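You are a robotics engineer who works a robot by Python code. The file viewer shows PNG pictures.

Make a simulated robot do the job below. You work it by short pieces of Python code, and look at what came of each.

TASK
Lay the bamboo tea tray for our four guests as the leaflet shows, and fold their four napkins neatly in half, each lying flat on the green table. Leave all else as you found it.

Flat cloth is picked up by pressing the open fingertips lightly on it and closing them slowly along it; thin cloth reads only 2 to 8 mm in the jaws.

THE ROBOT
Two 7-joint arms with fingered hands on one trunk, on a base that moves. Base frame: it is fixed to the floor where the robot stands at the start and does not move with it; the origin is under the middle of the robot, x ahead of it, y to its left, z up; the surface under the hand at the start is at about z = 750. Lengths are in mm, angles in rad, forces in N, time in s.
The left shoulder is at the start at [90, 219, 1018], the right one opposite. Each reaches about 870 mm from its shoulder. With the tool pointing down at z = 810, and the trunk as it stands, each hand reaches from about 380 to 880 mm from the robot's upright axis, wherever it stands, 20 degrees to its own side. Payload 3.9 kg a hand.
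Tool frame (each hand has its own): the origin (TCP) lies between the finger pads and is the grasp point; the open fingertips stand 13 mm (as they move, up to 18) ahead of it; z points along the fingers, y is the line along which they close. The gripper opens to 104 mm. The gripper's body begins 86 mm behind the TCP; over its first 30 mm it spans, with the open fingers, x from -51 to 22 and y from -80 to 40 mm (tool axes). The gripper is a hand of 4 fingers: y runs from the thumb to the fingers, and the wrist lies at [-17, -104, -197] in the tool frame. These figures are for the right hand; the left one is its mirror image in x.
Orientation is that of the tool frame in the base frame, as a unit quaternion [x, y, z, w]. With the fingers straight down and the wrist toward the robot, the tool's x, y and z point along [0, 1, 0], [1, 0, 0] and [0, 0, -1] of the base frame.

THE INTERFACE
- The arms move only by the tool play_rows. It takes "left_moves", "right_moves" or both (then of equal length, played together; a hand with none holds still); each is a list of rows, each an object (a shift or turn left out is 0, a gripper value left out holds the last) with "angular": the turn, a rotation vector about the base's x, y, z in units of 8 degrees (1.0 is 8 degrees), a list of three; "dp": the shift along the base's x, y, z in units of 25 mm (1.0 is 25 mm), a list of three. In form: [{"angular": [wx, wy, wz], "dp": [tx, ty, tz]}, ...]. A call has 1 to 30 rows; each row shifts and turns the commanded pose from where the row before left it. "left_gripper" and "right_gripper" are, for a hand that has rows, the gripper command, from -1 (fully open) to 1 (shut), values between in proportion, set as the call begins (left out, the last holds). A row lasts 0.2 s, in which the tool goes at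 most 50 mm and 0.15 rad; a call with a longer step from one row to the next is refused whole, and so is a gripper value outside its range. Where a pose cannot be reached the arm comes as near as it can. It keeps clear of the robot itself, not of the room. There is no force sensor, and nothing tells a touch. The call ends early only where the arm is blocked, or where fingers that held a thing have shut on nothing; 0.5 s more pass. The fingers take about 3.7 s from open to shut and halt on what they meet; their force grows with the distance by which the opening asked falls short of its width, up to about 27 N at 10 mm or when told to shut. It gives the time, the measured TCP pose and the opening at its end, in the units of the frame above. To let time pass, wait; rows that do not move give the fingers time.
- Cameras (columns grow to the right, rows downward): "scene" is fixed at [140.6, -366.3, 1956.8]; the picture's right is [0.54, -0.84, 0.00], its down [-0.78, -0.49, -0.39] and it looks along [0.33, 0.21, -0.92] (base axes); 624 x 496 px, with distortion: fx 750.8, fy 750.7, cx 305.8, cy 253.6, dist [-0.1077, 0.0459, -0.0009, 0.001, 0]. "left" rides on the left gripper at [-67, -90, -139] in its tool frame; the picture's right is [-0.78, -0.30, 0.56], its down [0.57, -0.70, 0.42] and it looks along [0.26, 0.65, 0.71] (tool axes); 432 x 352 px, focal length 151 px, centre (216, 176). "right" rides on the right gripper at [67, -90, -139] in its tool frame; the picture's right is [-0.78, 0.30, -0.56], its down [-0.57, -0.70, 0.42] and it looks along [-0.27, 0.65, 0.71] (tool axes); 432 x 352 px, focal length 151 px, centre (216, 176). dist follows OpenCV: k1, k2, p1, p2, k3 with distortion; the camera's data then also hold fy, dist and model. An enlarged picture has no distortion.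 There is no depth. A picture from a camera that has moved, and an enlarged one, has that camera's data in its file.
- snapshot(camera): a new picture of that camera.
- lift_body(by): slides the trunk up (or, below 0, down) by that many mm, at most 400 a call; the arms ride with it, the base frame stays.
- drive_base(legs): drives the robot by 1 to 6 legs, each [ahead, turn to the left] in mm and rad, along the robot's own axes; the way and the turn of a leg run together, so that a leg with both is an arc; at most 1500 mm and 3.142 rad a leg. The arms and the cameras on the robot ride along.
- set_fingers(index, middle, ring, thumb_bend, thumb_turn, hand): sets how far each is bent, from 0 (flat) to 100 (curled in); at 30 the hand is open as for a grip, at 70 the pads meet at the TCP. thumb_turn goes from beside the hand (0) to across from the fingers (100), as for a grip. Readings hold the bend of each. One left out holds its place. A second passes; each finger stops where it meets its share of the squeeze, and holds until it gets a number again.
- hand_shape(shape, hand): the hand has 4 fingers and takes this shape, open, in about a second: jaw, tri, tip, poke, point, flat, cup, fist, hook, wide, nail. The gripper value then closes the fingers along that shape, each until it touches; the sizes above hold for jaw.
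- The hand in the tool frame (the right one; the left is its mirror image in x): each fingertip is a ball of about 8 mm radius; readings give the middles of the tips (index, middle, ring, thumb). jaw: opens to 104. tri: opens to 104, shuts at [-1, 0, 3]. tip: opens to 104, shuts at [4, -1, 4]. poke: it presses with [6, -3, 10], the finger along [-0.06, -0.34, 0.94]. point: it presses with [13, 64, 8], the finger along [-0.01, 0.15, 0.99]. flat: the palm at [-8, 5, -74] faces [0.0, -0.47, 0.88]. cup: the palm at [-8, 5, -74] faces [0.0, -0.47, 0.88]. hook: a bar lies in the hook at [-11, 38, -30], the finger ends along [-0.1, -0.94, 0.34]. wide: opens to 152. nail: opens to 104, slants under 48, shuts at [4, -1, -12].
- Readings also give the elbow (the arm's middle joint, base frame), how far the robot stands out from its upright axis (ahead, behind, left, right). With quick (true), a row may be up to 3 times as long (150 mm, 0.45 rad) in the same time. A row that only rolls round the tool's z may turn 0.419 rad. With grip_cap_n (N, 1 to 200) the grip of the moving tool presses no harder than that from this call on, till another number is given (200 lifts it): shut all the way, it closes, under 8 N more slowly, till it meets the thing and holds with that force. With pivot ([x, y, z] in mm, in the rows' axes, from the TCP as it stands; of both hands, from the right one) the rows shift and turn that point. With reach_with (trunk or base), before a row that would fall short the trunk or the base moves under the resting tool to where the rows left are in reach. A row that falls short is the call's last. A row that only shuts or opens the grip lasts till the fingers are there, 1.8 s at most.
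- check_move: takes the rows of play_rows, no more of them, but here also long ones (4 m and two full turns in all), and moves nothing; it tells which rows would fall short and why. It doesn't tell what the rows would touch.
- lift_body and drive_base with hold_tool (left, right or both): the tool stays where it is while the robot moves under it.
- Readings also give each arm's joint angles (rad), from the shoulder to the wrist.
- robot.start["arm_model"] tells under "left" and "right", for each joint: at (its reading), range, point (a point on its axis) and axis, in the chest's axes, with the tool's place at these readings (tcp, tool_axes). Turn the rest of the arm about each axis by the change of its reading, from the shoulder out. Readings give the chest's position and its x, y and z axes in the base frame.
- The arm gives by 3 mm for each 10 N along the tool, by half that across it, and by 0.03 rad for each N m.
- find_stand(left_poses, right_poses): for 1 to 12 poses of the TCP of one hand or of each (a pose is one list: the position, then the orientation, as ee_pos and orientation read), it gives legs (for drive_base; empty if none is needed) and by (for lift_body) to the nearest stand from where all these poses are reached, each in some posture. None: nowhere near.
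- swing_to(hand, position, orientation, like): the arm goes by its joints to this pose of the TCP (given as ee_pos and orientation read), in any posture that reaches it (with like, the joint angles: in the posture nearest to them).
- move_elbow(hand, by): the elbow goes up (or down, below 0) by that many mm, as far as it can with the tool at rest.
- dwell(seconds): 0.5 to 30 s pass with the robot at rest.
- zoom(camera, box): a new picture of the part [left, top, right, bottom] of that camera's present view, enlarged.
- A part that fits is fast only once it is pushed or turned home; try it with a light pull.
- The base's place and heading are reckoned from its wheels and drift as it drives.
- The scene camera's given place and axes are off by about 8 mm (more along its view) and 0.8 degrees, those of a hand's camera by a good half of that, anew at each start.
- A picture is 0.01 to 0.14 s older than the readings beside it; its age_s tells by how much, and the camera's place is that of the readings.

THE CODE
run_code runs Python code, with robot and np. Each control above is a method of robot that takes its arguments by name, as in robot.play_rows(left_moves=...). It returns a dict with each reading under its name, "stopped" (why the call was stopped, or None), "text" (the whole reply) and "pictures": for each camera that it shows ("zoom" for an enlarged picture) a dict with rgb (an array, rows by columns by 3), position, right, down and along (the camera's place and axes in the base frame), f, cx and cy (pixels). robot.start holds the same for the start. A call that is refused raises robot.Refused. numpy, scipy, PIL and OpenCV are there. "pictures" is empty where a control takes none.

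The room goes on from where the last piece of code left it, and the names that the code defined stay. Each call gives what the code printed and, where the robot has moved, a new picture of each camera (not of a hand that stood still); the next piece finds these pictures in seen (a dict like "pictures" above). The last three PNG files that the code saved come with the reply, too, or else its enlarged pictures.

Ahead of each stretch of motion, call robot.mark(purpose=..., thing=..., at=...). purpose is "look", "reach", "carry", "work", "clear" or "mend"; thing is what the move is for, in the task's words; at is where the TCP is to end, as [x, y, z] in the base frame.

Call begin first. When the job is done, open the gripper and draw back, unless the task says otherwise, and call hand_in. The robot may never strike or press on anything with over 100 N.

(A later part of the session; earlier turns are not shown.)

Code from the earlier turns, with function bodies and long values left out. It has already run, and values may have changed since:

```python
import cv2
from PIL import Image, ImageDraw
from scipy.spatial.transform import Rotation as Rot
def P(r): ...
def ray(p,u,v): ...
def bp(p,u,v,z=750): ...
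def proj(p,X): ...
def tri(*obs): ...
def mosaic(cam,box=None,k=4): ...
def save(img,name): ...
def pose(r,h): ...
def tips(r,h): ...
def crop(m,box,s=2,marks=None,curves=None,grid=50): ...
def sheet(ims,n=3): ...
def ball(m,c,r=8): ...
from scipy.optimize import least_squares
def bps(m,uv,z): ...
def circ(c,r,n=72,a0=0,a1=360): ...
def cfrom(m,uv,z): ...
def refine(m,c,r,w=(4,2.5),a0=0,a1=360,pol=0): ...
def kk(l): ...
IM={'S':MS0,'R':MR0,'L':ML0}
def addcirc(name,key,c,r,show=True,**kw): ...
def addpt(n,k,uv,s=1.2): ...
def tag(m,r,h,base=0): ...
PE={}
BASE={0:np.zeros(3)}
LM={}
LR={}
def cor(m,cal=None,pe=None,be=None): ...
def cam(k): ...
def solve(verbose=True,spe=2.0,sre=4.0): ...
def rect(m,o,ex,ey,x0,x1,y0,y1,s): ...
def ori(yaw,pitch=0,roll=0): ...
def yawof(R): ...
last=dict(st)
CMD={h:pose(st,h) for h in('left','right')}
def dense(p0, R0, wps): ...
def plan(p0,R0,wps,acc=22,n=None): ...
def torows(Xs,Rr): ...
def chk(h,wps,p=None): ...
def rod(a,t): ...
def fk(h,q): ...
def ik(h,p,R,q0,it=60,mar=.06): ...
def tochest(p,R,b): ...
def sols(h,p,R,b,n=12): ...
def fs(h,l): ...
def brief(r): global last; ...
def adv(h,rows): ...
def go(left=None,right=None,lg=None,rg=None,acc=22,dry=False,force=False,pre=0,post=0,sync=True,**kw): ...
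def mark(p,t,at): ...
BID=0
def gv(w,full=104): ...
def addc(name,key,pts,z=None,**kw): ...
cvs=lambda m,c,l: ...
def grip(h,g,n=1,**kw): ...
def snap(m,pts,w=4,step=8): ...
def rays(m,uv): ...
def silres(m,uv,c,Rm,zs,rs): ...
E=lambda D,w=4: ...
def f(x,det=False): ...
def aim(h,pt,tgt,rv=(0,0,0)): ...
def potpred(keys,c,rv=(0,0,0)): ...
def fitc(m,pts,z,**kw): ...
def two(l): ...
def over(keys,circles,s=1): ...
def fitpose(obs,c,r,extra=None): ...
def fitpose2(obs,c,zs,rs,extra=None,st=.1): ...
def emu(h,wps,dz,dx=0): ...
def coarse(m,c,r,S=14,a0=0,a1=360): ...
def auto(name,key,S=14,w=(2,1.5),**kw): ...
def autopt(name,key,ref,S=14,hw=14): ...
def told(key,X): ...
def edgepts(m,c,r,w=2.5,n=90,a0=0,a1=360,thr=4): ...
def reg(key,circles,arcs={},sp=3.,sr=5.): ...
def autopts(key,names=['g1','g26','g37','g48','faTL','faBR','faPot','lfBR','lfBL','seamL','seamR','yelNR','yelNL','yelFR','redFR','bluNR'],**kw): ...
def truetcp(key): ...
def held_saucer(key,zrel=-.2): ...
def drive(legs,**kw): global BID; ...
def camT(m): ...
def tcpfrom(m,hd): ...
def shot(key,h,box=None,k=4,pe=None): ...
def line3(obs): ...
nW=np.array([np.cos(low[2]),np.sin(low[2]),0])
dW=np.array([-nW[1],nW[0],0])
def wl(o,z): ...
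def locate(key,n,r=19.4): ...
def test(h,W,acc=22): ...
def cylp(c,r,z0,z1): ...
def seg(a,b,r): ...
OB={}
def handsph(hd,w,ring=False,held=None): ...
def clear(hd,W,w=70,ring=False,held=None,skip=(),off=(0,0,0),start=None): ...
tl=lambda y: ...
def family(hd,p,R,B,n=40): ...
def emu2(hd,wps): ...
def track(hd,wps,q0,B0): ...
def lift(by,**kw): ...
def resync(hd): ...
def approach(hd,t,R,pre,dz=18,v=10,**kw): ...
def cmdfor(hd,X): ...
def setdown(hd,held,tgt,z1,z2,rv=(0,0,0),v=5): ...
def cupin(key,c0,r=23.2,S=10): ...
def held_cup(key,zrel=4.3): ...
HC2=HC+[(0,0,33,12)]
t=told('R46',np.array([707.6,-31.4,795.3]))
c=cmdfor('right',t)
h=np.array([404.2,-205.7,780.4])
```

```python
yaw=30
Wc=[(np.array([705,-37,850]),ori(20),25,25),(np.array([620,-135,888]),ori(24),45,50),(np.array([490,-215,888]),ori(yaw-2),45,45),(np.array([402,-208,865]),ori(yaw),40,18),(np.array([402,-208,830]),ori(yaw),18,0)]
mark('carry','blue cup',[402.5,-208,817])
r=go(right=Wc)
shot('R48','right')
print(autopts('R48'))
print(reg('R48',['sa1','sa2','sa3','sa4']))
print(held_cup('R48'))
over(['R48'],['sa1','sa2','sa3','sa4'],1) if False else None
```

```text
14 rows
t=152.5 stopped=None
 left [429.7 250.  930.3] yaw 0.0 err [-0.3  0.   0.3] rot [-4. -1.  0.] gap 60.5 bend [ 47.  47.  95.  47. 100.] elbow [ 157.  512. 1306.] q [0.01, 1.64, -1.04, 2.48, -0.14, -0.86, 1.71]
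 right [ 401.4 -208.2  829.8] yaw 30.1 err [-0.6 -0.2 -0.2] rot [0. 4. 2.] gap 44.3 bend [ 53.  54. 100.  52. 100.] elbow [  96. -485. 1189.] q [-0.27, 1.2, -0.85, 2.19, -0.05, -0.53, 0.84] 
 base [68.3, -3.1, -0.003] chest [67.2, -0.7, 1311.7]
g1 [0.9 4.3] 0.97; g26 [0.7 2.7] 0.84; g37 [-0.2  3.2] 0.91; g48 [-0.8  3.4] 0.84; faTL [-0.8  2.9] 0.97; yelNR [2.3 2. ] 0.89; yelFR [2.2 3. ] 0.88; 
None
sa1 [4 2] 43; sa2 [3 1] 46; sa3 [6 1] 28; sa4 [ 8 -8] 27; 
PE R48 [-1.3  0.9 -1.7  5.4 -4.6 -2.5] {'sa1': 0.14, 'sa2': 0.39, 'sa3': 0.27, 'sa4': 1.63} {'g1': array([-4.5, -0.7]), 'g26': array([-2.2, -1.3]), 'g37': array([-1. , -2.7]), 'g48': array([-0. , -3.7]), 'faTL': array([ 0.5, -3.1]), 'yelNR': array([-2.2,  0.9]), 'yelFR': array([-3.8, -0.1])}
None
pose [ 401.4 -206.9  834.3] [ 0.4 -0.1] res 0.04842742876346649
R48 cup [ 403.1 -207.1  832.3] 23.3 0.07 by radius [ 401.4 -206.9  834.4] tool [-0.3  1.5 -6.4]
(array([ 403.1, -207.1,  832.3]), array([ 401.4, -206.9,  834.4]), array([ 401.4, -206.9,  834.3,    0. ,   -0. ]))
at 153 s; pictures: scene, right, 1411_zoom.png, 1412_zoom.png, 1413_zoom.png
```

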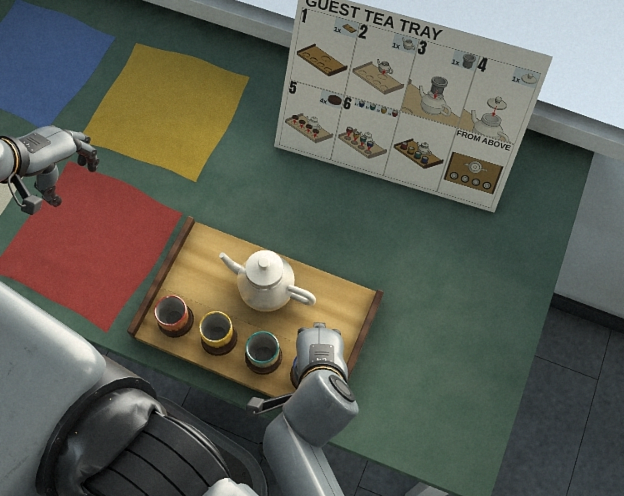

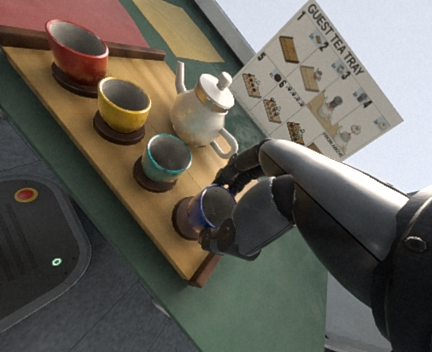

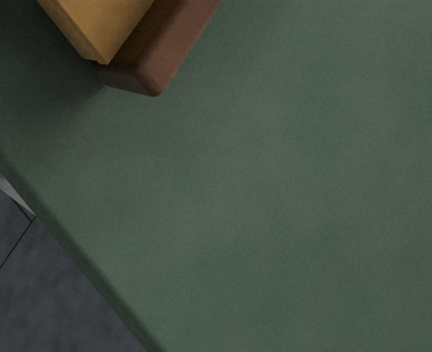

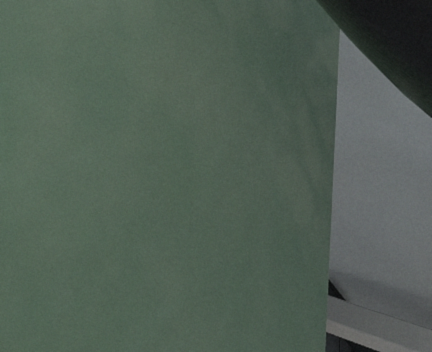

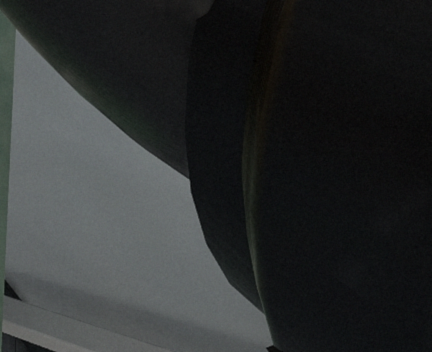

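```python
del PE['R48']
for nm in ['OBS','OBSC','CO']:
    if nm in globals(): print(nm,type(globals()[nm]))
reg('R48',['sa1','sa2','sa3'])
print(held_cup('R48'))
m=cam('R48')
import PIL.Image as I, PIL.ImageDraw as D
img=IM['R48']['rgb'] if isinstance(IM['R48'],dict) else IM['R48']
print(type(IM['R48']), m.keys() if isinstance(m,dict) else type(m))
def ov(key,circs,box,s=3,name='a.png'):
    m=cam(key); im=I.fromarray(np.asarray(m['rgb']).astype(np.uint8)).crop(box); im=im.resize((im.width*s,im.height*s),I.LANCZOS); d=D.Draw(im)
    for c,rr in circs:
        for a in np.linspace(0,2*np.pi,40,endpoint=False):
            u,v=proj(m,np.array(c)+rr*np.array([np.cos(a),np.sin(a),0]))[:2]
            x,y=(u+0.5-box[0])*s,(v+0.5-box[1])*s
            d.ellipse([x-1.5,y-1.5,x+1.5,y+1.5],fill=(0,255,0))
    im.save(name)
ov('R48',[(LM[n],LR[n]) for n in ['sa3','sa4']],(500,600,950,1000))
print({n:(LM[n],LR[n]) for n in ['sa3','sa4','h4']})
```

```text
OBS <class 'list'>
sa1 [4 2] 43; sa2 [3 1] 46; sa3 [6 1] 28; 
PE R48 [-0.9  1.  -0.9  2.1 -3.7 -0.2] {'sa1': 0.13, 'sa2': 0.27, 'sa3': 0.41} {'g1': array([-2.,  0.]), 'g26': array([-1. , -0.3]), 'g37': array([-0.2, -1.2]), 'g48': array([ 0.4, -1.9]), 'faTL': array([ 0.7, -1.5]), 'yelNR': array([-1.1,  0.4]), 'yelFR': array([-2.3, -0.4])}
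pose [ 401.9 -206.8  835.1] [ 0.3 -0.1] res 0.05409951055158029
R48 cup [ 403.5 -207.   833.1] 23.3 0.05 by radius [ 401.8 -206.8  835.2] tool [-0.3  1.5 -6.4]
(array([ 403.5, -207. ,  833.1]), array([ 401.8, -206.8,  835.2]), array([ 401.9, -206.8,  835.1,    0. ,   -0. ]))
<class 'dict'> dict_keys(['position', 'right', 'down', 'along', 'f', 'cx', 'cy', 'rgb', 'cam', 'tp', 'tR', 'base', 'tips', 'q'])
{'sa3': (array([ 389.7, -126.3,  780.4]), 19.4), 'sa4': (array([ 404.2, -205.7,  780.2]), 19.4), 'h4': (array([ 403.6, -204.6,  770.6]), np.float64(30.203758074147323))}
at 153 s; pictures: a.png
```

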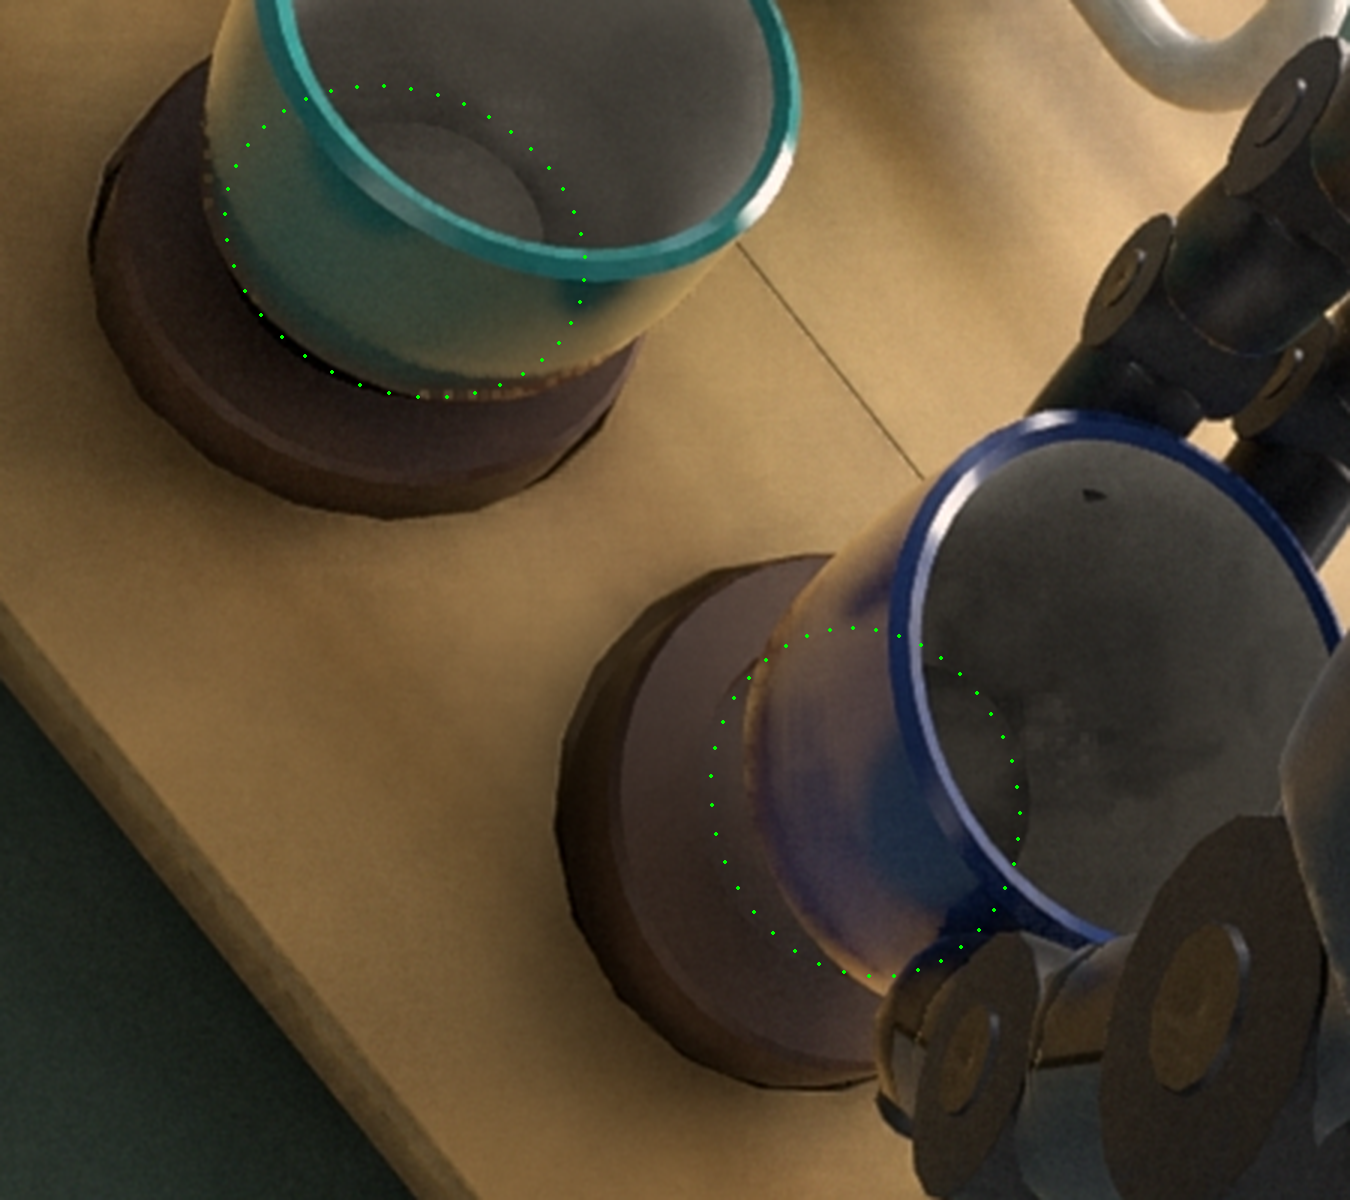

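```python
r=setdown('right',(401.9,-206.8,835.1),h,829.3,822.8,v=6)
shot('R49','right',[100,100,280,270],pe='R48')
print(held_cup('R49'))
ov('R49',[(LM[n],LR[n]) for n in ['sa3','sa4']],(0,0,700,660),s=2) if False else None
```

```text
2 rows
t=153.2 stopped=None
 left [429.7 249.9 930.3] yaw 0.0 err [-0.3 -0.1  0.3] rot [-4. -1.  0.] gap 60.5 bend [ 47.  47.  95.  47. 100.] elbow [ 157.  512. 1306.] q [0.01, 1.64, -1.04, 2.48, -0.14, -0.86, 1.71]
 right [ 404.2 -206.6  824.4] yaw 30.1 err [0.5 0.5 0.4] rot [0. 4. 2.] gap 44.3 bend [ 53.  54. 100.  52. 100.] elbow [  98. -482. 1184.] q [-0.26, 1.18, -0.86, 2.17, -0.04, -0.53, 0.83] 
 base [68.3, -3.1, -0.003] chest [67.3, -0.7, 1311.7]
off at the rim [0.5 0.5 0.4]
3 rows
t=154.1 stopped=None
 left [429.8 249.9 930.3] yaw 0.0 err [-0.2 -0.1  0.3] rot [-4. -1.  0.] gap 60.5 bend [ 47.  47.  95.  47. 100.] elbow [ 157.  512. 1306.] q [0.01, 1.64, -1.04, 2.48, -0.14, -0.86, 1.71]
 right [ 403.3 -207.6  817. ] yaw 30.1 err [-0.  -0.2 -0.1] rot [-2.  4.  2.] gap 44.2 bend [ 53.  54. 100.  52. 100.] elbow [  96. -480. 1179.] q [-0.26, 1.17, -0.86, 2.15, -0.06, -0.52, 0.83] 
 base [68.3, -3.1, -0.003] chest [67.3, -0.7, 1311.7]
off seated [-0.4 -0.5 -0.5] [[10.2, 30.4, 4.4], [-10.7, 29.2, 4.1], [-29.7, -4.8, -64.5], [-0.4, -30.6, 2.8]]
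pose [ 403.3 -205.7  822.9] [0.1 0. ] res 0.05520956449130016
R49 cup [ 405.2 -205.9  820.6] 23.29 0.06 by radius [ 403.5 -205.6  822.6] tool [ 0.3  1.6 -6.3]
(array([ 405.2, -205.9,  820.6]), array([ 403.5, -205.6,  822.6]), array([ 403.3, -205.7,  822.9,    0. ,    0. ]))
at 154 s; pictures: scene, right, 1420_zoom.png, 1421_zoom.png, 1422_zoom.png
```

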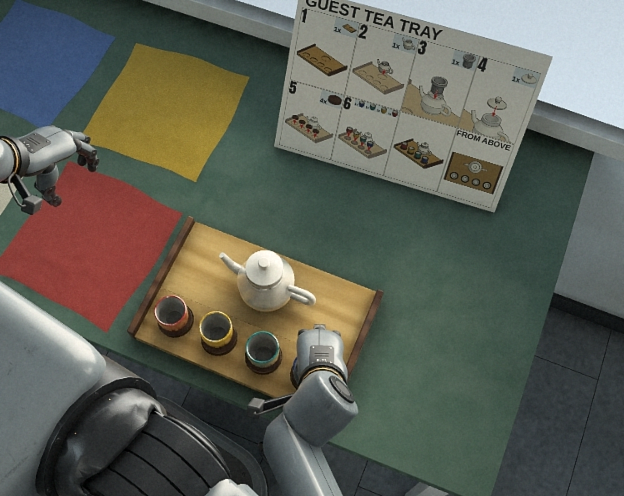

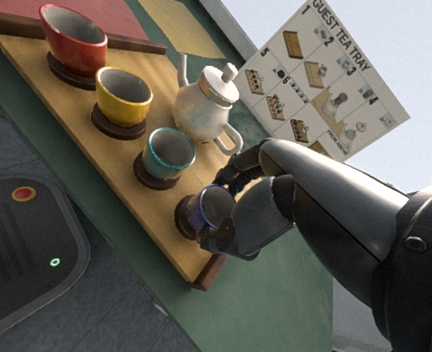

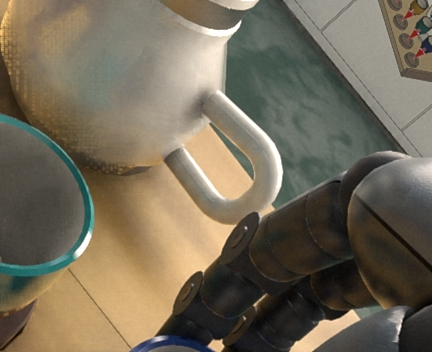

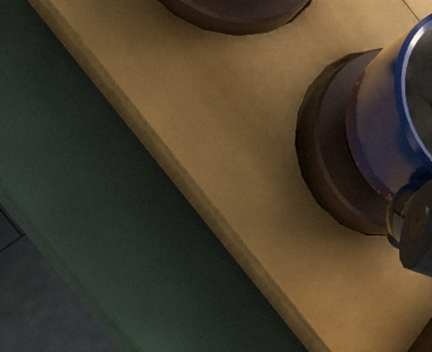

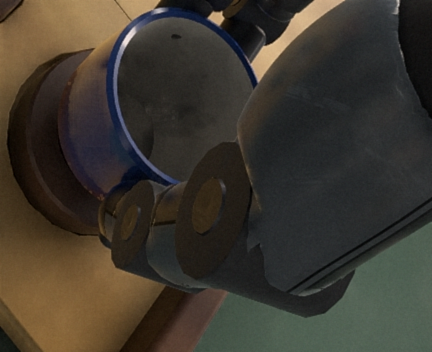

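```python
for k in ['R48','R49']:
  for c in [(390,-126.5,824.5),(377.8,-47.4,824.5)]:
    try:
        res=cupin(k,np.array(c),r=22.92); m=cam(k)
        P=np.array(m['position']); print(k,res, 'by radius',P+(res[0]-P)*22.92/res[1])
    except Exception as e: print(k,c,e)
```

```text
R48 (array([ 389.4, -127.1,  824.5]), np.float64(22.732655102580228), 0.06341377822060856) by radius [ 390.1 -126.6  823.4]
R48 (377.8, -47.4, 824.5) 'numpy.ndarray' object is not callable
R49 (390, -126.5, 824.5) 'numpy.ndarray' object is not callable
R49 (377.8, -47.4, 824.5) 'numpy.ndarray' object is not callable
at 154 s; pictures: none, as the robot has not moved
```

```python
import types,dis
def names(f):
    out=set()
    def rec(co):
        for ins in dis.get_instructions(co):
            if ins.opname=='LOAD_GLOBAL': out.add(ins.argval)
        for c in co.co_consts:
            if isinstance(c,types.CodeType): rec(c)
    rec(f.__code__); return out
fs={k:v for k,v in globals().items() if isinstance(v,types.FunctionType) and v.__globals__ is globals()}
print(sorted(fs))
for k,f in fs.items():
    u=names(f)&{'P','res','m','c','k','I','D','h','t','img','yaw','W','r'}
    if u: print(k,u)
import os
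print(os.listdir('.')[:10], len(os.listdir('.')))
```

```text
['E', 'addc', 'addcirc', 'addpt', 'adv', 'aim', 'approach', 'auto', 'autopt', 'autopts', 'ball', 'bp', 'bps', 'brief', 'cam', 'camT', 'cfrom', 'chk', 'circ', 'clear', 'cmdfor', 'coarse', 'cor', 'crop', 'cupin', 'cvs', 'cylp', 'dense', 'drive', 'edgepts', 'emu', 'emu2', 'f', 'family', 'fitc', 'fitpose', 'fitpose2', 'fk', 'fs', 'go', 'grip', 'gv', 'handsph', 'held_cup', 'held_saucer', 'ik', 'kk', 'lift', 'line3', 'locate', 'mark', 'mosaic', 'names', 'ori', 'ov', 'over', 'plan', 'pose', 'potpred', 'proj', 'ray', 'rays', 'rect', 'refine', 'reg', 'resync', 'rod', 'save', 'seg', 'setdown', 'sheet', 'shot', 'silres', 'snap', 'sols', 'solve', 'tag', 'tcpfrom', 'test', 'tips', 'tl', 'tochest', 'told', 'torows', 'track', 'tri', 'truetcp', 'two', 'wl', 'yawof']
ray {'P'}
proj {'P'}
mosaic {'P'}
crop {'P'}
ball {'P'}
bps {'P'}
refine {'P'}
cor {'P'}
rect {'P'}
snap {'P'}
coarse {'P'}
edgepts {'P'}
tl {'t'}
resync {'P'}
ov {'I', 'D'}
['now.json', '.link', 'mr0.png', '.new', 'a.png', '.mark', 'c.png', '.shown', 'ml0.png', 'printed.txt'] 14
at 154 s; pictures: none, as the robot has not moved
```

```python
def P(p):
    if 'pictures' in p:
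        d=p['pictures']; p=d['zoom'] if 'zoom' in d else list(d.values())[0]
    o=dict(p)
    for a in ('position','right','down','along'): o[a]=np.array(p[a],float)
    o['rgb']=np.asarray(p['rgb'])
    return o
for k_,c_ in [('R48',(390,-126.5,824.5)),('R48',(377.8,-47.4,824.5)),('R48',(363.1,31,824.5))]:
    rs_=cupin(k_,np.array(c_),r=22.92); o_=cam(k_)['position']; print(k_,rs_,'by radius',o_+(rs_[0]-o_)*22.92/rs_[1])
print(held_cup('R49'))
```

```text
R48 (array([ 389.4, -127.1,  824.5]), np.float64(22.732655102580228), 0.06341377822060856) by radius [ 390.1 -126.6  823.4]
R48 (array([378. , -46.4, 824.5]), np.float64(22.742009539492646), 0.04942588307877038) by radius [378.7 -45.3 823.4]
R48 (array([362.2,  29.9, 824.5]), np.float64(22.885213796398528), 0.08715185587839258) by radius [362.3  30.3 824.3]
pose [ 403.3 -205.7  822.9] [0.1 0. ] res 0.05520956449130016
R49 cup [ 405.2 -205.9  820.6] 23.29 0.06 by radius [ 403.5 -205.6  822.6] tool [ 0.3  1.6 -6.3]
(array([ 405.2, -205.9,  820.6]), array([ 403.5, -205.6,  822.6]), array([ 403.3, -205.7,  822.9,    0. ,    0. ]))
at 154 s; pictures: none, as the robot has not moved
```

```python
OB['blue']=cylp(np.array([404.2,-205.7,780.4]),26,782,824.5)
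NAP={'red':dict(NR=(285,123),FR=(537,145),FL=(513,390),NL=(265,365)),
 'yellow':dict(NR=(601,163),FR=(848,211),FL=(797,455),NL=(551,407)),
 'blue':dict(NR=(538,472),FR=(788,499),FL=(756,746),NL=(505,718)),
 'white':dict(NR=(225,400),FR=(470,455),FL=(416,699),NL=(171,644))}
def napframe(N):
    c={k:np.array(v[:2],float) for k,v in N.items()}
    u=(c['FR']-c['NR'])+(c['FL']-c['NL']);vv=(c['FL']-c['FR'])+(c['NL']-c['NR'])
    u=u/np.linalg.norm(u)+np.array([vv[1],-vv[0]])/np.linalg.norm(vv);u/=np.linalg.norm(u)
    return c,u,np.array([-u[1],u[0]]),np.degrees(np.arctan2(u[1],u[0]))
def foldposes(N,hd,pit=30,toe=0):
    c,u,v,yw=napframe(N);s=1 if hd=='right' else -1
    F=c['FR' if s>0 else 'FL']+s*25*v-38*u;Nn=c['NR' if s>0 else 'NL']+s*25*v+(50+19)*u
    out=[(np.r_[F,810],ori(yw+s*toe))]
    for a in np.linspace(0,1,5):
        out.append((np.r_[F+(Nn-F)*a,766+85*np.sin(np.pi*a)+12*a],ori(yw+s*toe,pit*a)))
    out.append((np.r_[Nn-60*u,815],ori(yw+s*toe,pit)))
    return out
def emuB(B,L=None,R=None):
    """check paths as if the base stood at B=(x,y,heading,chest z)"""
    b=np.array(last['robot x, y, heading']);cz=last['chest position'][2];a={}
    for hd,w in(('left',L),('right',R)):
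        if w is None: continue
        dR=Rot.from_euler('z',b[2]-B[2])
        X=[CMD[hd][0]]+[dR.apply(np.array(p[0],float)-[B[0],B[1],B[3]])+[b[0],b[1],cz] for p in w]
        a[hd+'_moves']=torows(np.array(X),[CMD[hd][1]]+[dR*p[1] for p in w])
    return robot.check_move(**a)['text'].split('\n')[0][:230]
def nd(n_,d_): return (n_*np.array(nW)[:2]+d_*np.array(dW)[:2])
th=np.radians(9.7)
def margins(B,hd,ps):
    o=[]
    for p_,R_ in ps:
        s_=sols(hd,p_,R_,B,10); o.append(round(s_[0][0],2) if s_ else None)
    return o
for nm,n0s in(('red',(-120,-80)),('white',(-120,-80)),('yellow',(150,180)),('blue',(150,180))):
  for n0 in n0s:
    for cz in (1120,1200):
        B=[*nd(n0,320),th,cz]
        print(nm,n0,cz,emuB(B,foldposes(NAP[nm],'left'),foldposes(NAP[nm],'right')))
```

```text
red -120 1120 every row is in reach
red -120 1200 every row is in reach
red -80 1120 every row is in reach
red -80 1200 every row is in reach
white -120 1120 every row is in reach
white -120 1200 every row is in reach
white -80 1120 every row is in reach
white -80 1200 every row is in reach
yellow 150 1120 every row is in reach
yellow 150 1200 every row is in reach
yellow 180 1120 every row is in reach
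yellow 180 1200 every row is in reach
blue 150 1120 every row is in reach
blue 150 1200 every row is in reach
blue 180 1120 every row is in reach
blue 180 1200 every row is in reach
at 154 s; pictures: scene
```

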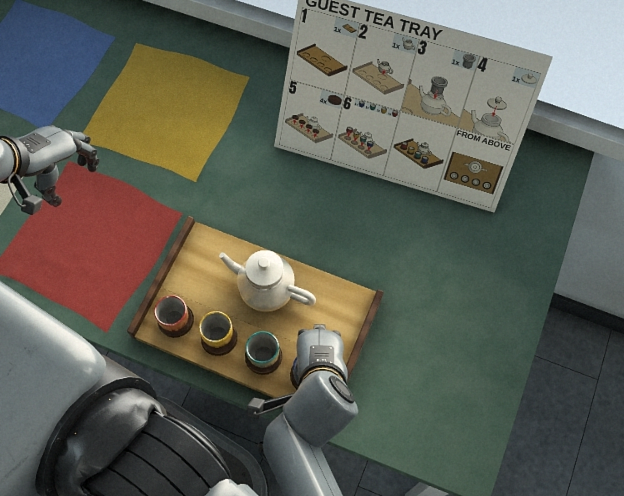

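```python
for nm,n0 in(('red',-100),('white',-100),('yellow',180),('blue',180)):
    for cz in (1130,1200):
        B=[*nd(n0,305),th,cz]
        print(nm,cz,[margins(B,hd,foldposes(NAP[nm],hd)[1::2]+foldposes(NAP[nm],hd)[-1:]) for hd in('left','right')])
b=np.array(last['robot x, y, heading'])
WR=[(np.array([404,-207,900]),ori(30),35,35),(np.array([560,-215,990]),ori(0),48,0)]
WL=[(np.array([560,10,990]),ori(0),48,0)]
print(clear('right',WR,58,skip=('blue','sa4')),clear('left',WL,60))
go(left=WL,right=WR,dry=True)
```

```text
red 1130 [[np.float64(0.89), np.float64(0.57), np.float64(0.6), np.float64(0.45)], [np.float64(0.76), np.float64(0.32), np.float64(0.35), np.float64(0.13)]]
red 1200 [[np.float64(0.83), np.float64(0.73), np.float64(0.82), np.float64(0.59)], [np.float64(0.92), np.float64(0.42), np.float64(0.59), np.float64(0.37)]]
white 1130 [[np.float64(0.67), np.float64(0.22), np.float64(0.33), np.float64(0.13)], [np.float64(0.74), np.float64(0.49), np.float64(0.54), np.float64(0.46)]]
white 1200 [[np.float64(0.82), np.float64(0.35), np.float64(0.58), np.float64(0.36)], [np.float64(0.56), np.float64(0.61), np.float64(0.67), np.float64(0.66)]]
yellow 1130 [[np.float64(0.88), np.float64(0.56), np.float64(0.68), np.float64(0.52)], [np.float64(0.88), np.float64(0.41), np.float64(0.42), np.float64(0.19)]]
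yellow 1200 [[np.float64(0.83), np.float64(0.68), np.float64(0.78), np.float64(0.68)], [np.float64(1.04), np.float64(0.54), np.float64(0.65), np.float64(0.42)]]
blue 1130 [[np.float64(0.87), np.float64(0.41), np.float64(0.47), np.float64(0.28)], [np.float64(0.69), np.float64(0.45), np.float64(0.54), np.float64(0.49)]]
blue 1200 [[np.float64(1.06), np.float64(0.54), np.float64(0.72), np.float64(0.49)], [np.float64(0.55), np.float64(0.59), np.float64(0.54), np.float64(0.53)]]
{} {}
8 rows: every row is in reach
at 154 s; pictures: scene
```

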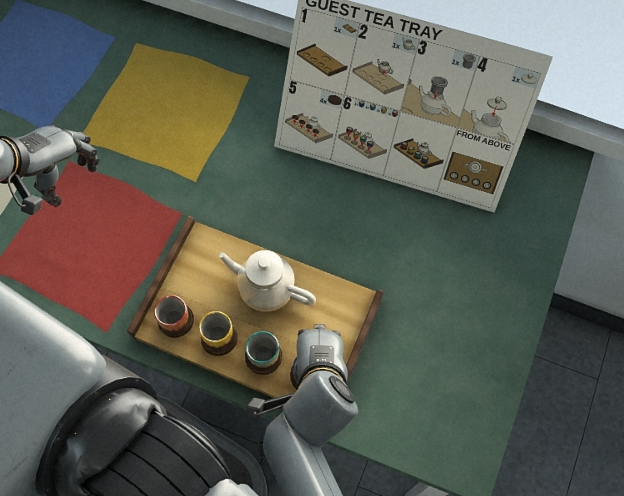

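```python
mark('clear','blue cup',[588,-228,985])
r=grip('right',gv(58))
WR=[(np.array([404,-207,905]),ori(30),35,40),(np.array([588,-228,985]),ori(-4.5),48,0)]
WL=[(np.array([500,170,975]),ori(-2),48,60),(np.array([588,-12,985]),ori(-4.5),48,0)]
print(clear('right',WR,58,skip=('blue','sa4')),clear('left',WL,60))
r=go(left=WL,right=WR)
print(r['text'])
shot('R50','right');shot('L50','left')
save(IM['R50'],'a');save(IM['L50'],'b')
```

```text
t=155.6 stopped=None
 left [429.7 250.  930.3] yaw 0.0 err [-0.3  0.   0.3] rot [-4. -1.  0.] gap 60.5 bend [ 47.  47.  95.  47. 100.] elbow [ 157.  512. 1306.] q [0.01, 1.64, -1.04, 2.48, -0.14, -0.86, 1.71]
 right [ 403.2 -207.3  817.3] yaw 30.1 err [-0.1  0.1  0.2] rot [0. 4. 2.] gap 57.5 bend [48. 48. 95. 48. 99.] elbow [  96. -480. 1179.] q [-0.26, 1.17, -0.86, 2.15, -0.06, -0.52, 0.83] 
 base [68.3, -3.1, -0.003] chest [67.3, -0.6, 1311.7]
right tips [[10.5, 36.4, 4.2], [-10.8, 35.8, 4.2], [-30.1, -6.7, -54.7], [0.2, -38.1, 2.8]]
{} {}
9 rows
t=157.9 stopped=None
 left [587.1 -12.2 985.3] yaw -4.5 err [-0.9 -0.2  0.3] rot [-1. -1.  1.] gap 60.5 bend [ 47.  47.  95.  47. 100.] elbow [ 361.  339. 1153.] q [0.78, 0.62, -1.19, 1.99, 0.31, -1.46, 1.37]
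 right [ 588.2 -227.9  985.6] yaw -4.6 err [0.2 0.1 0.6] rot [-1. -1. -2.] gap 57.8 bend [48. 48. 95. 48. 99.] elbow [ 221. -468. 1175.] q [0.27, 1.09, -0.7, 2.2, 0.39, -1.23, 1.14] 
 base [68.3, -3.1, -0.003] chest [67.2, -0.7, 1311.8]
time_s: 157.9
left_ee_pos: [587.1, -12.2, 985.3]
left_orientation: [0.734, 0.679, 0.0, 0.001]
left_finger_gap: 60.5
left_shape: tri
left_bend: [47.0, 47.0, 95.0, 47.0, 100.0]
left_fingertips: [[-10.8, 38.0, 4.4], [10.9, 38.3, 3.7], [29.9, -7.3, -54.2], [-0.6, -38.6, 3.2]]
left_joint angles: [0.782, 0.623, -1.194, 1.993, 0.311, -1.457, 1.372]
left_elbow: [361.0, 339.0, 1153.1]
right_ee_pos: [588.2, -227.9, 985.6]
right_orientation: [0.735, 0.678, 0.0, 0.001]
right_finger_gap: 57.8
right_shape: tri
right_bend: [48.0, 48.0, 95.0, 48.0, 99.0]
right_fingertips: [[10.5, 36.4, 4.2], [-10.9, 37.4, 3.7], [-30.0, -6.8, -54.5], [0.2, -38.1, 2.8]]
right_joint angles: [0.274, 1.089, -0.702, 2.203, 0.389, -1.229, 1.138]
right_elbow: [221.1, -467.9, 1175.0]
left joints allow a turn about the tool's z of: [4.189, -1.222]
right joints allow a turn about the tool's z of: [0.873, -4.014]
trunk travel left (down, up): [-765.0, 175.0]
robot x, y, heading: [68.3, -3.1, -0.003]
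stands out: [590.0, 240.0, 400.0, 540.0]
chest position: [67.2, -0.7, 1311.8]
chest axes: [[1.0, -0.0054, 0.0], [0.0054, 1.0, 0.0], [0.0, 0.0, 1.0]]
at 158 s; pictures: scene, right, left, a.png, b.png
```

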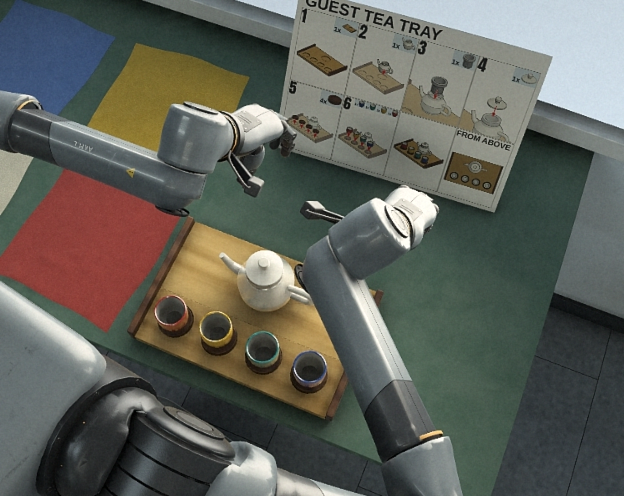

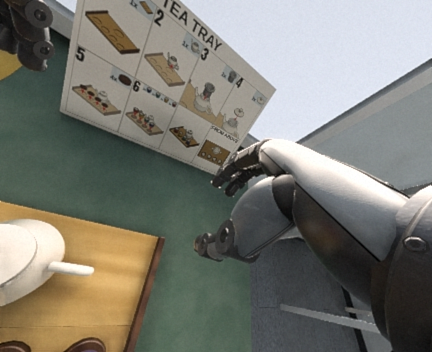

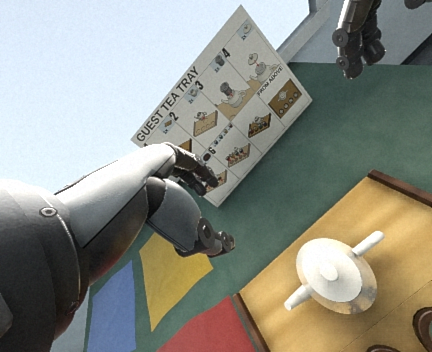

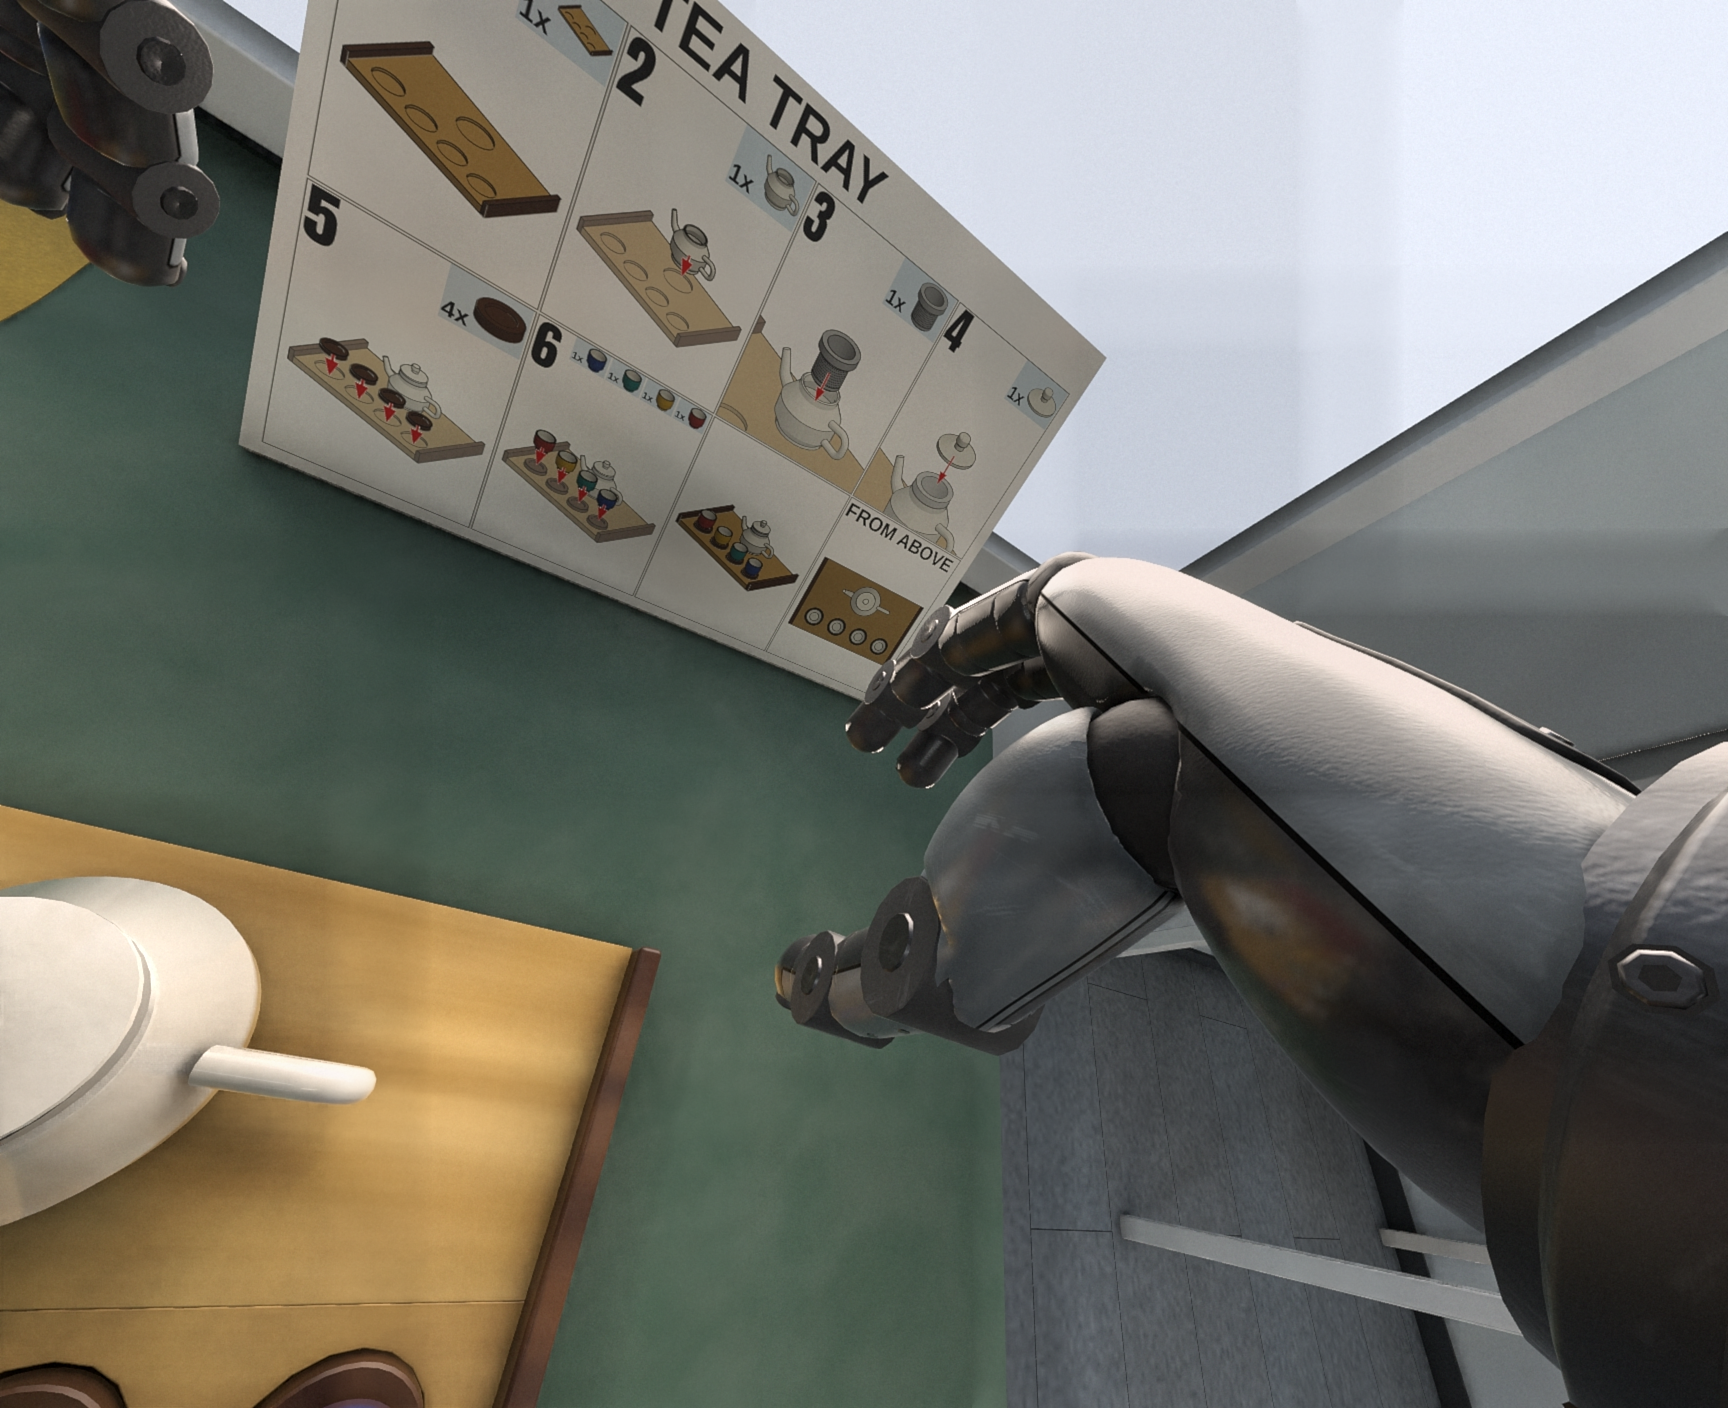

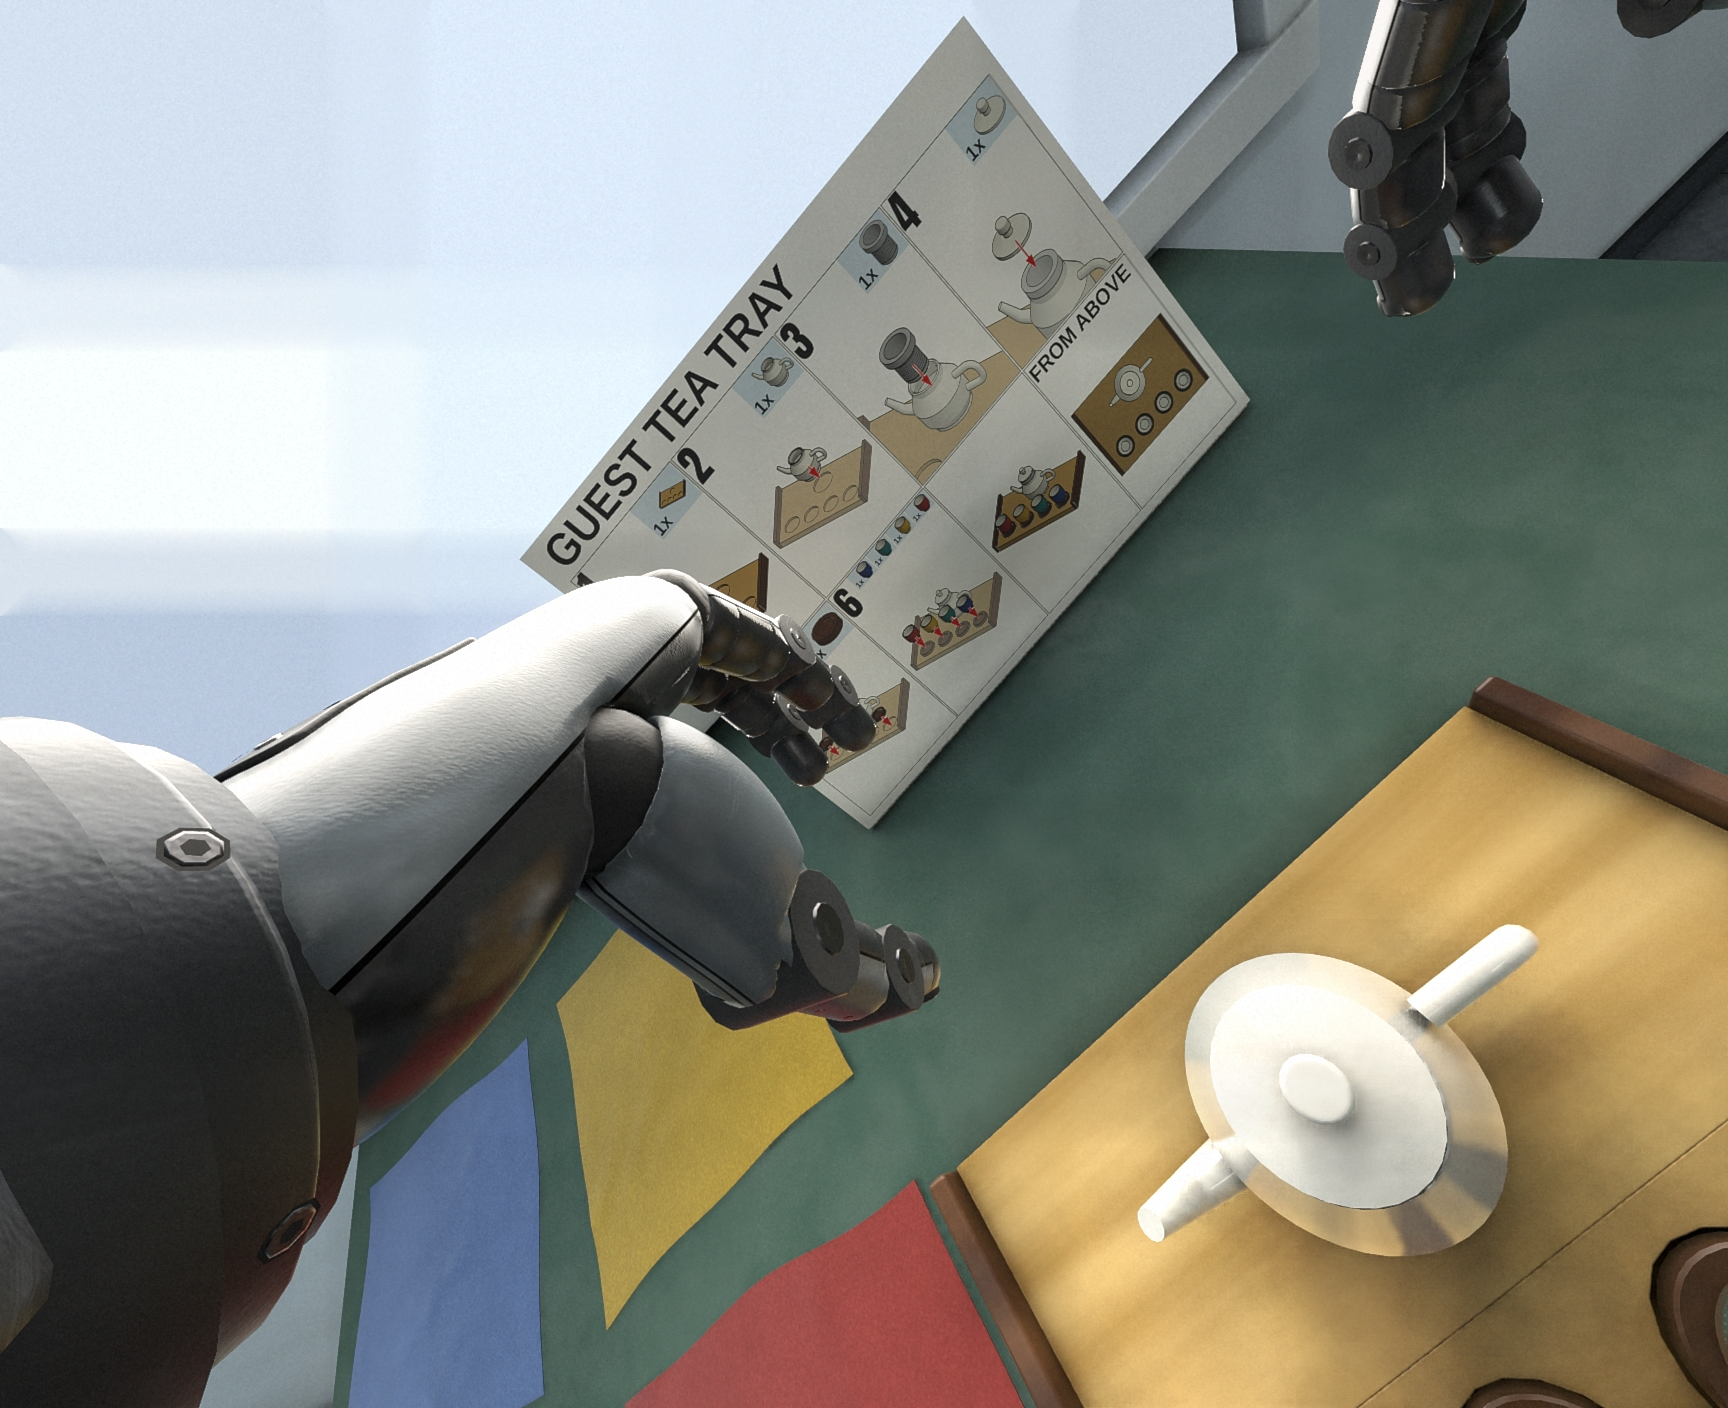

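```python
print(bp(cam('R50'),1125,1228,0),bp(cam('R50'),1385,1238,0))
def sim(b,legs):
    x,y,t_=b
    for a,w in legs:
        if abs(w)<1e-6: x+=a*np.cos(t_);y+=a*np.sin(t_)
        else: x+=a/w*(np.sin(t_+w)-np.sin(t_));y-=a/w*(np.cos(t_+w)-np.cos(t_));t_+=w
    return np.array([x,y,t_])
b=np.array(last['robot x, y, heading']);T1=np.r_[nd(-100,305),th]
mk=lambda z:[[-50,z[0]],[z[1],0],[-50,T1[2]-b[2]-z[0]]]
o=least_squares(lambda z:(sim(b,mk(z))-T1)[:2],[-1,-250]);legs=[[float(a) for a in l] for l in mk(o.x)];print(legs,sim(b,legs),T1)
```

```text
[  615.5 -1630.4     0. ] [  819.2 -2840.2     0. ]
[[-50.0, -1.0596808270031057], [-277.40633276049056, 0.0], [-50.0, 1.2319777644465557]] [-150.   283.7    0.2] [-150.   283.7    0.2]
at 158 s; pictures: none, as the robot has not moved
```

```python
mark('reach','red napkin',[400,145,875])
r=drive(legs); print(r['stopped'])
if not r['stopped']:
    r=lift(-112)
print(r['text'])
```

```text
t=165.7 stopped=None
 left [374.8 364.4 985.1] yaw 5.6 err [-1.4 -0.9  0.1] rot [-4. -2.  5.] gap 60.5 bend [ 47.  47.  95.  47. 100.] elbow [  89.  670. 1153.] q [0.78, 0.62, -1.19, 1.99, 0.31, -1.45, 1.37]
 right [413.  152.5 984.9] yaw 5.6 err [ 0.   0.1 -0.1] rot [-1. -1.  5.] gap 57.8 bend [48. 48. 95. 48. 99.] elbow [  94. -149. 1179.] q [0.28, 1.1, -0.71, 2.2, 0.39, -1.22, 1.15] 
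 base [-137.4, 285.6, 0.168] chest [-139.8, 284.6, 1312.3]
None
t=167.6 stopped=None
 left [374.1 365.  874.7] yaw 5.5 err [-2.1 -0.3  1.7] rot [-6. -3.  4.] gap 60.5 bend [ 47.  47.  95.  47. 100.] elbow [  89.  670. 1040.] q [0.78, 0.62, -1.19, 1.99, 0.31, -1.45, 1.37]
 right [412.6 152.7 874.4] yaw 5.5 err [-0.4  0.3  1.4] rot [-1. -1.  4.] gap 57.8 bend [48. 48. 95. 48. 99.] elbow [  94. -149. 1067.] q [0.28, 1.1, -0.71, 2.2, 0.39, -1.22, 1.15] 
 base [-137.4, 285.6, 0.166] chest [-140.7, 284.8, 1200.4]
time_s: 167.6
left_ee_pos: [374.1, 365.0, 874.7]
left_orientation: [0.672, 0.74, -0.001, 0.003]
left_finger_gap: 60.5
left_shape: tri
left_bend: [47.0, 47.0, 95.0, 47.0, 100.0]
left_fingertips: [[-10.8, 38.0, 4.4], [10.9, 38.3, 3.7], [29.9, -7.3, -54.2], [-0.6, -38.6, 3.2]]
left_joint angles: [0.777, 0.623, -1.189, 1.993, 0.307, -1.454, 1.367]
left_elbow: [88.9, 670.0, 1040.0]
right_ee_pos: [412.6, 152.7, 874.4]
right_orientation: [0.672, 0.74, 0.0, 0.001]
right_finger_gap: 57.8
right_shape: tri
right_bend: [48.0, 48.0, 95.0, 48.0, 99.0]
right_fingertips: [[10.5, 36.4, 4.2], [-10.9, 37.4, 3.7], [-30.0, -6.8, -54.5], [0.2, -38.1, 2.8]]
right_joint angles: [0.284, 1.1, -0.714, 2.203, 0.393, -1.222, 1.147]
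right_elbow: [94.0, -149.1, 1067.1]
trunk travel left (down, up): [-653.0, 287.0]
robot x, y, heading: [-137.4, 285.6, 0.166]
stands out: [590.0, 240.0, 410.0, 540.0]
chest position: [-140.7, 284.8, 1200.4]
chest axes: [[0.9857, 0.1687, 0.0003], [-0.1687, 0.9857, 0.0], [-0.0003, -0.0001, 1.0]]
at 168 s; pictures: scene, right, left
```

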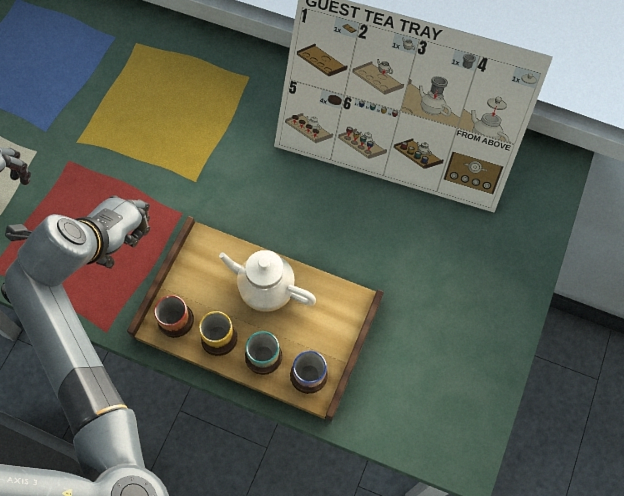

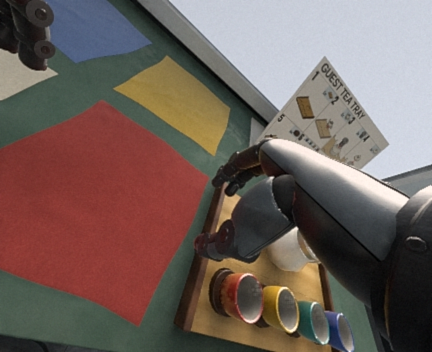

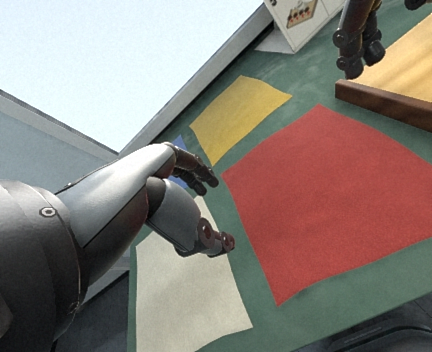

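```python
print(BID,BASE)
resync('left');resync('right');print(CMD['left'][0],CMD['right'][0])
shot('R51','right');shot('L51','left');shot('S51','scene',[0,0,420,430])
def top(key,x0,x1,y0,y1,s=2,z=754.2,grid=50,marks=()):
    """top view: up = +x, left = +y"""
    m=cam(key) if isinstance(key,str) else key
    xs=np.arange(x1,x0,-1/s);ys=np.arange(y1,y0,-1/s)
    X=np.stack([np.repeat(xs[:,None],len(ys),1),np.repeat(ys[None],len(xs),0),np.full((len(xs),len(ys)),z)],-1).reshape(-1,3)
    uv=proj(m,X);uv[(X-m['position'])@m['along']<10]=-1e4
    uv=uv.reshape(len(xs),len(ys),2).astype(np.float32)
    im=Image.fromarray(cv2.remap(m['rgb'],uv[...,0],uv[...,1],cv2.INTER_LINEAR));d_=ImageDraw.Draw(im)
    if grid:
        for x in range(int(np.ceil(x0/grid))*grid,int(x1),grid):
            d_.text((2,(x1-x)*s-5),str(x),fill=(255,255,0))
            for y in range(int(np.ceil(y0/grid))*grid,int(y1),grid):
                u_,v_=(y1-y)*s,(x1-x)*s;d_.line([u_-2,v_,u_+2,v_],fill=(0,255,255));d_.line([u_,v_-2,u_,v_+2],fill=(0,255,255))
        for y in range(int(np.ceil(y0/grid))*grid,int(y1),grid): d_.text(((y1-y)*s-8,2),str(y),fill=(255,255,0))
    for p_ in marks:
        u_,v_=(y1-p_[1])*s,(x1-p_[0])*s;d_.ellipse([u_-4,v_-4,u_+4,v_+4],outline=(255,0,255))
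    return np.array(im)
save(sheet([top(k_,220,600,70,450,1.6) for k_ in('L51','R51','S51')],3),'a')
save(top('L51',130,900,80,800,1.3),'b')
```

```text
0 {0: array([0., 0., 0.])}
[374.3 365.1 874.6] [412.4 152.8 874.3]
at 168 s; pictures: a.png, b.png
```

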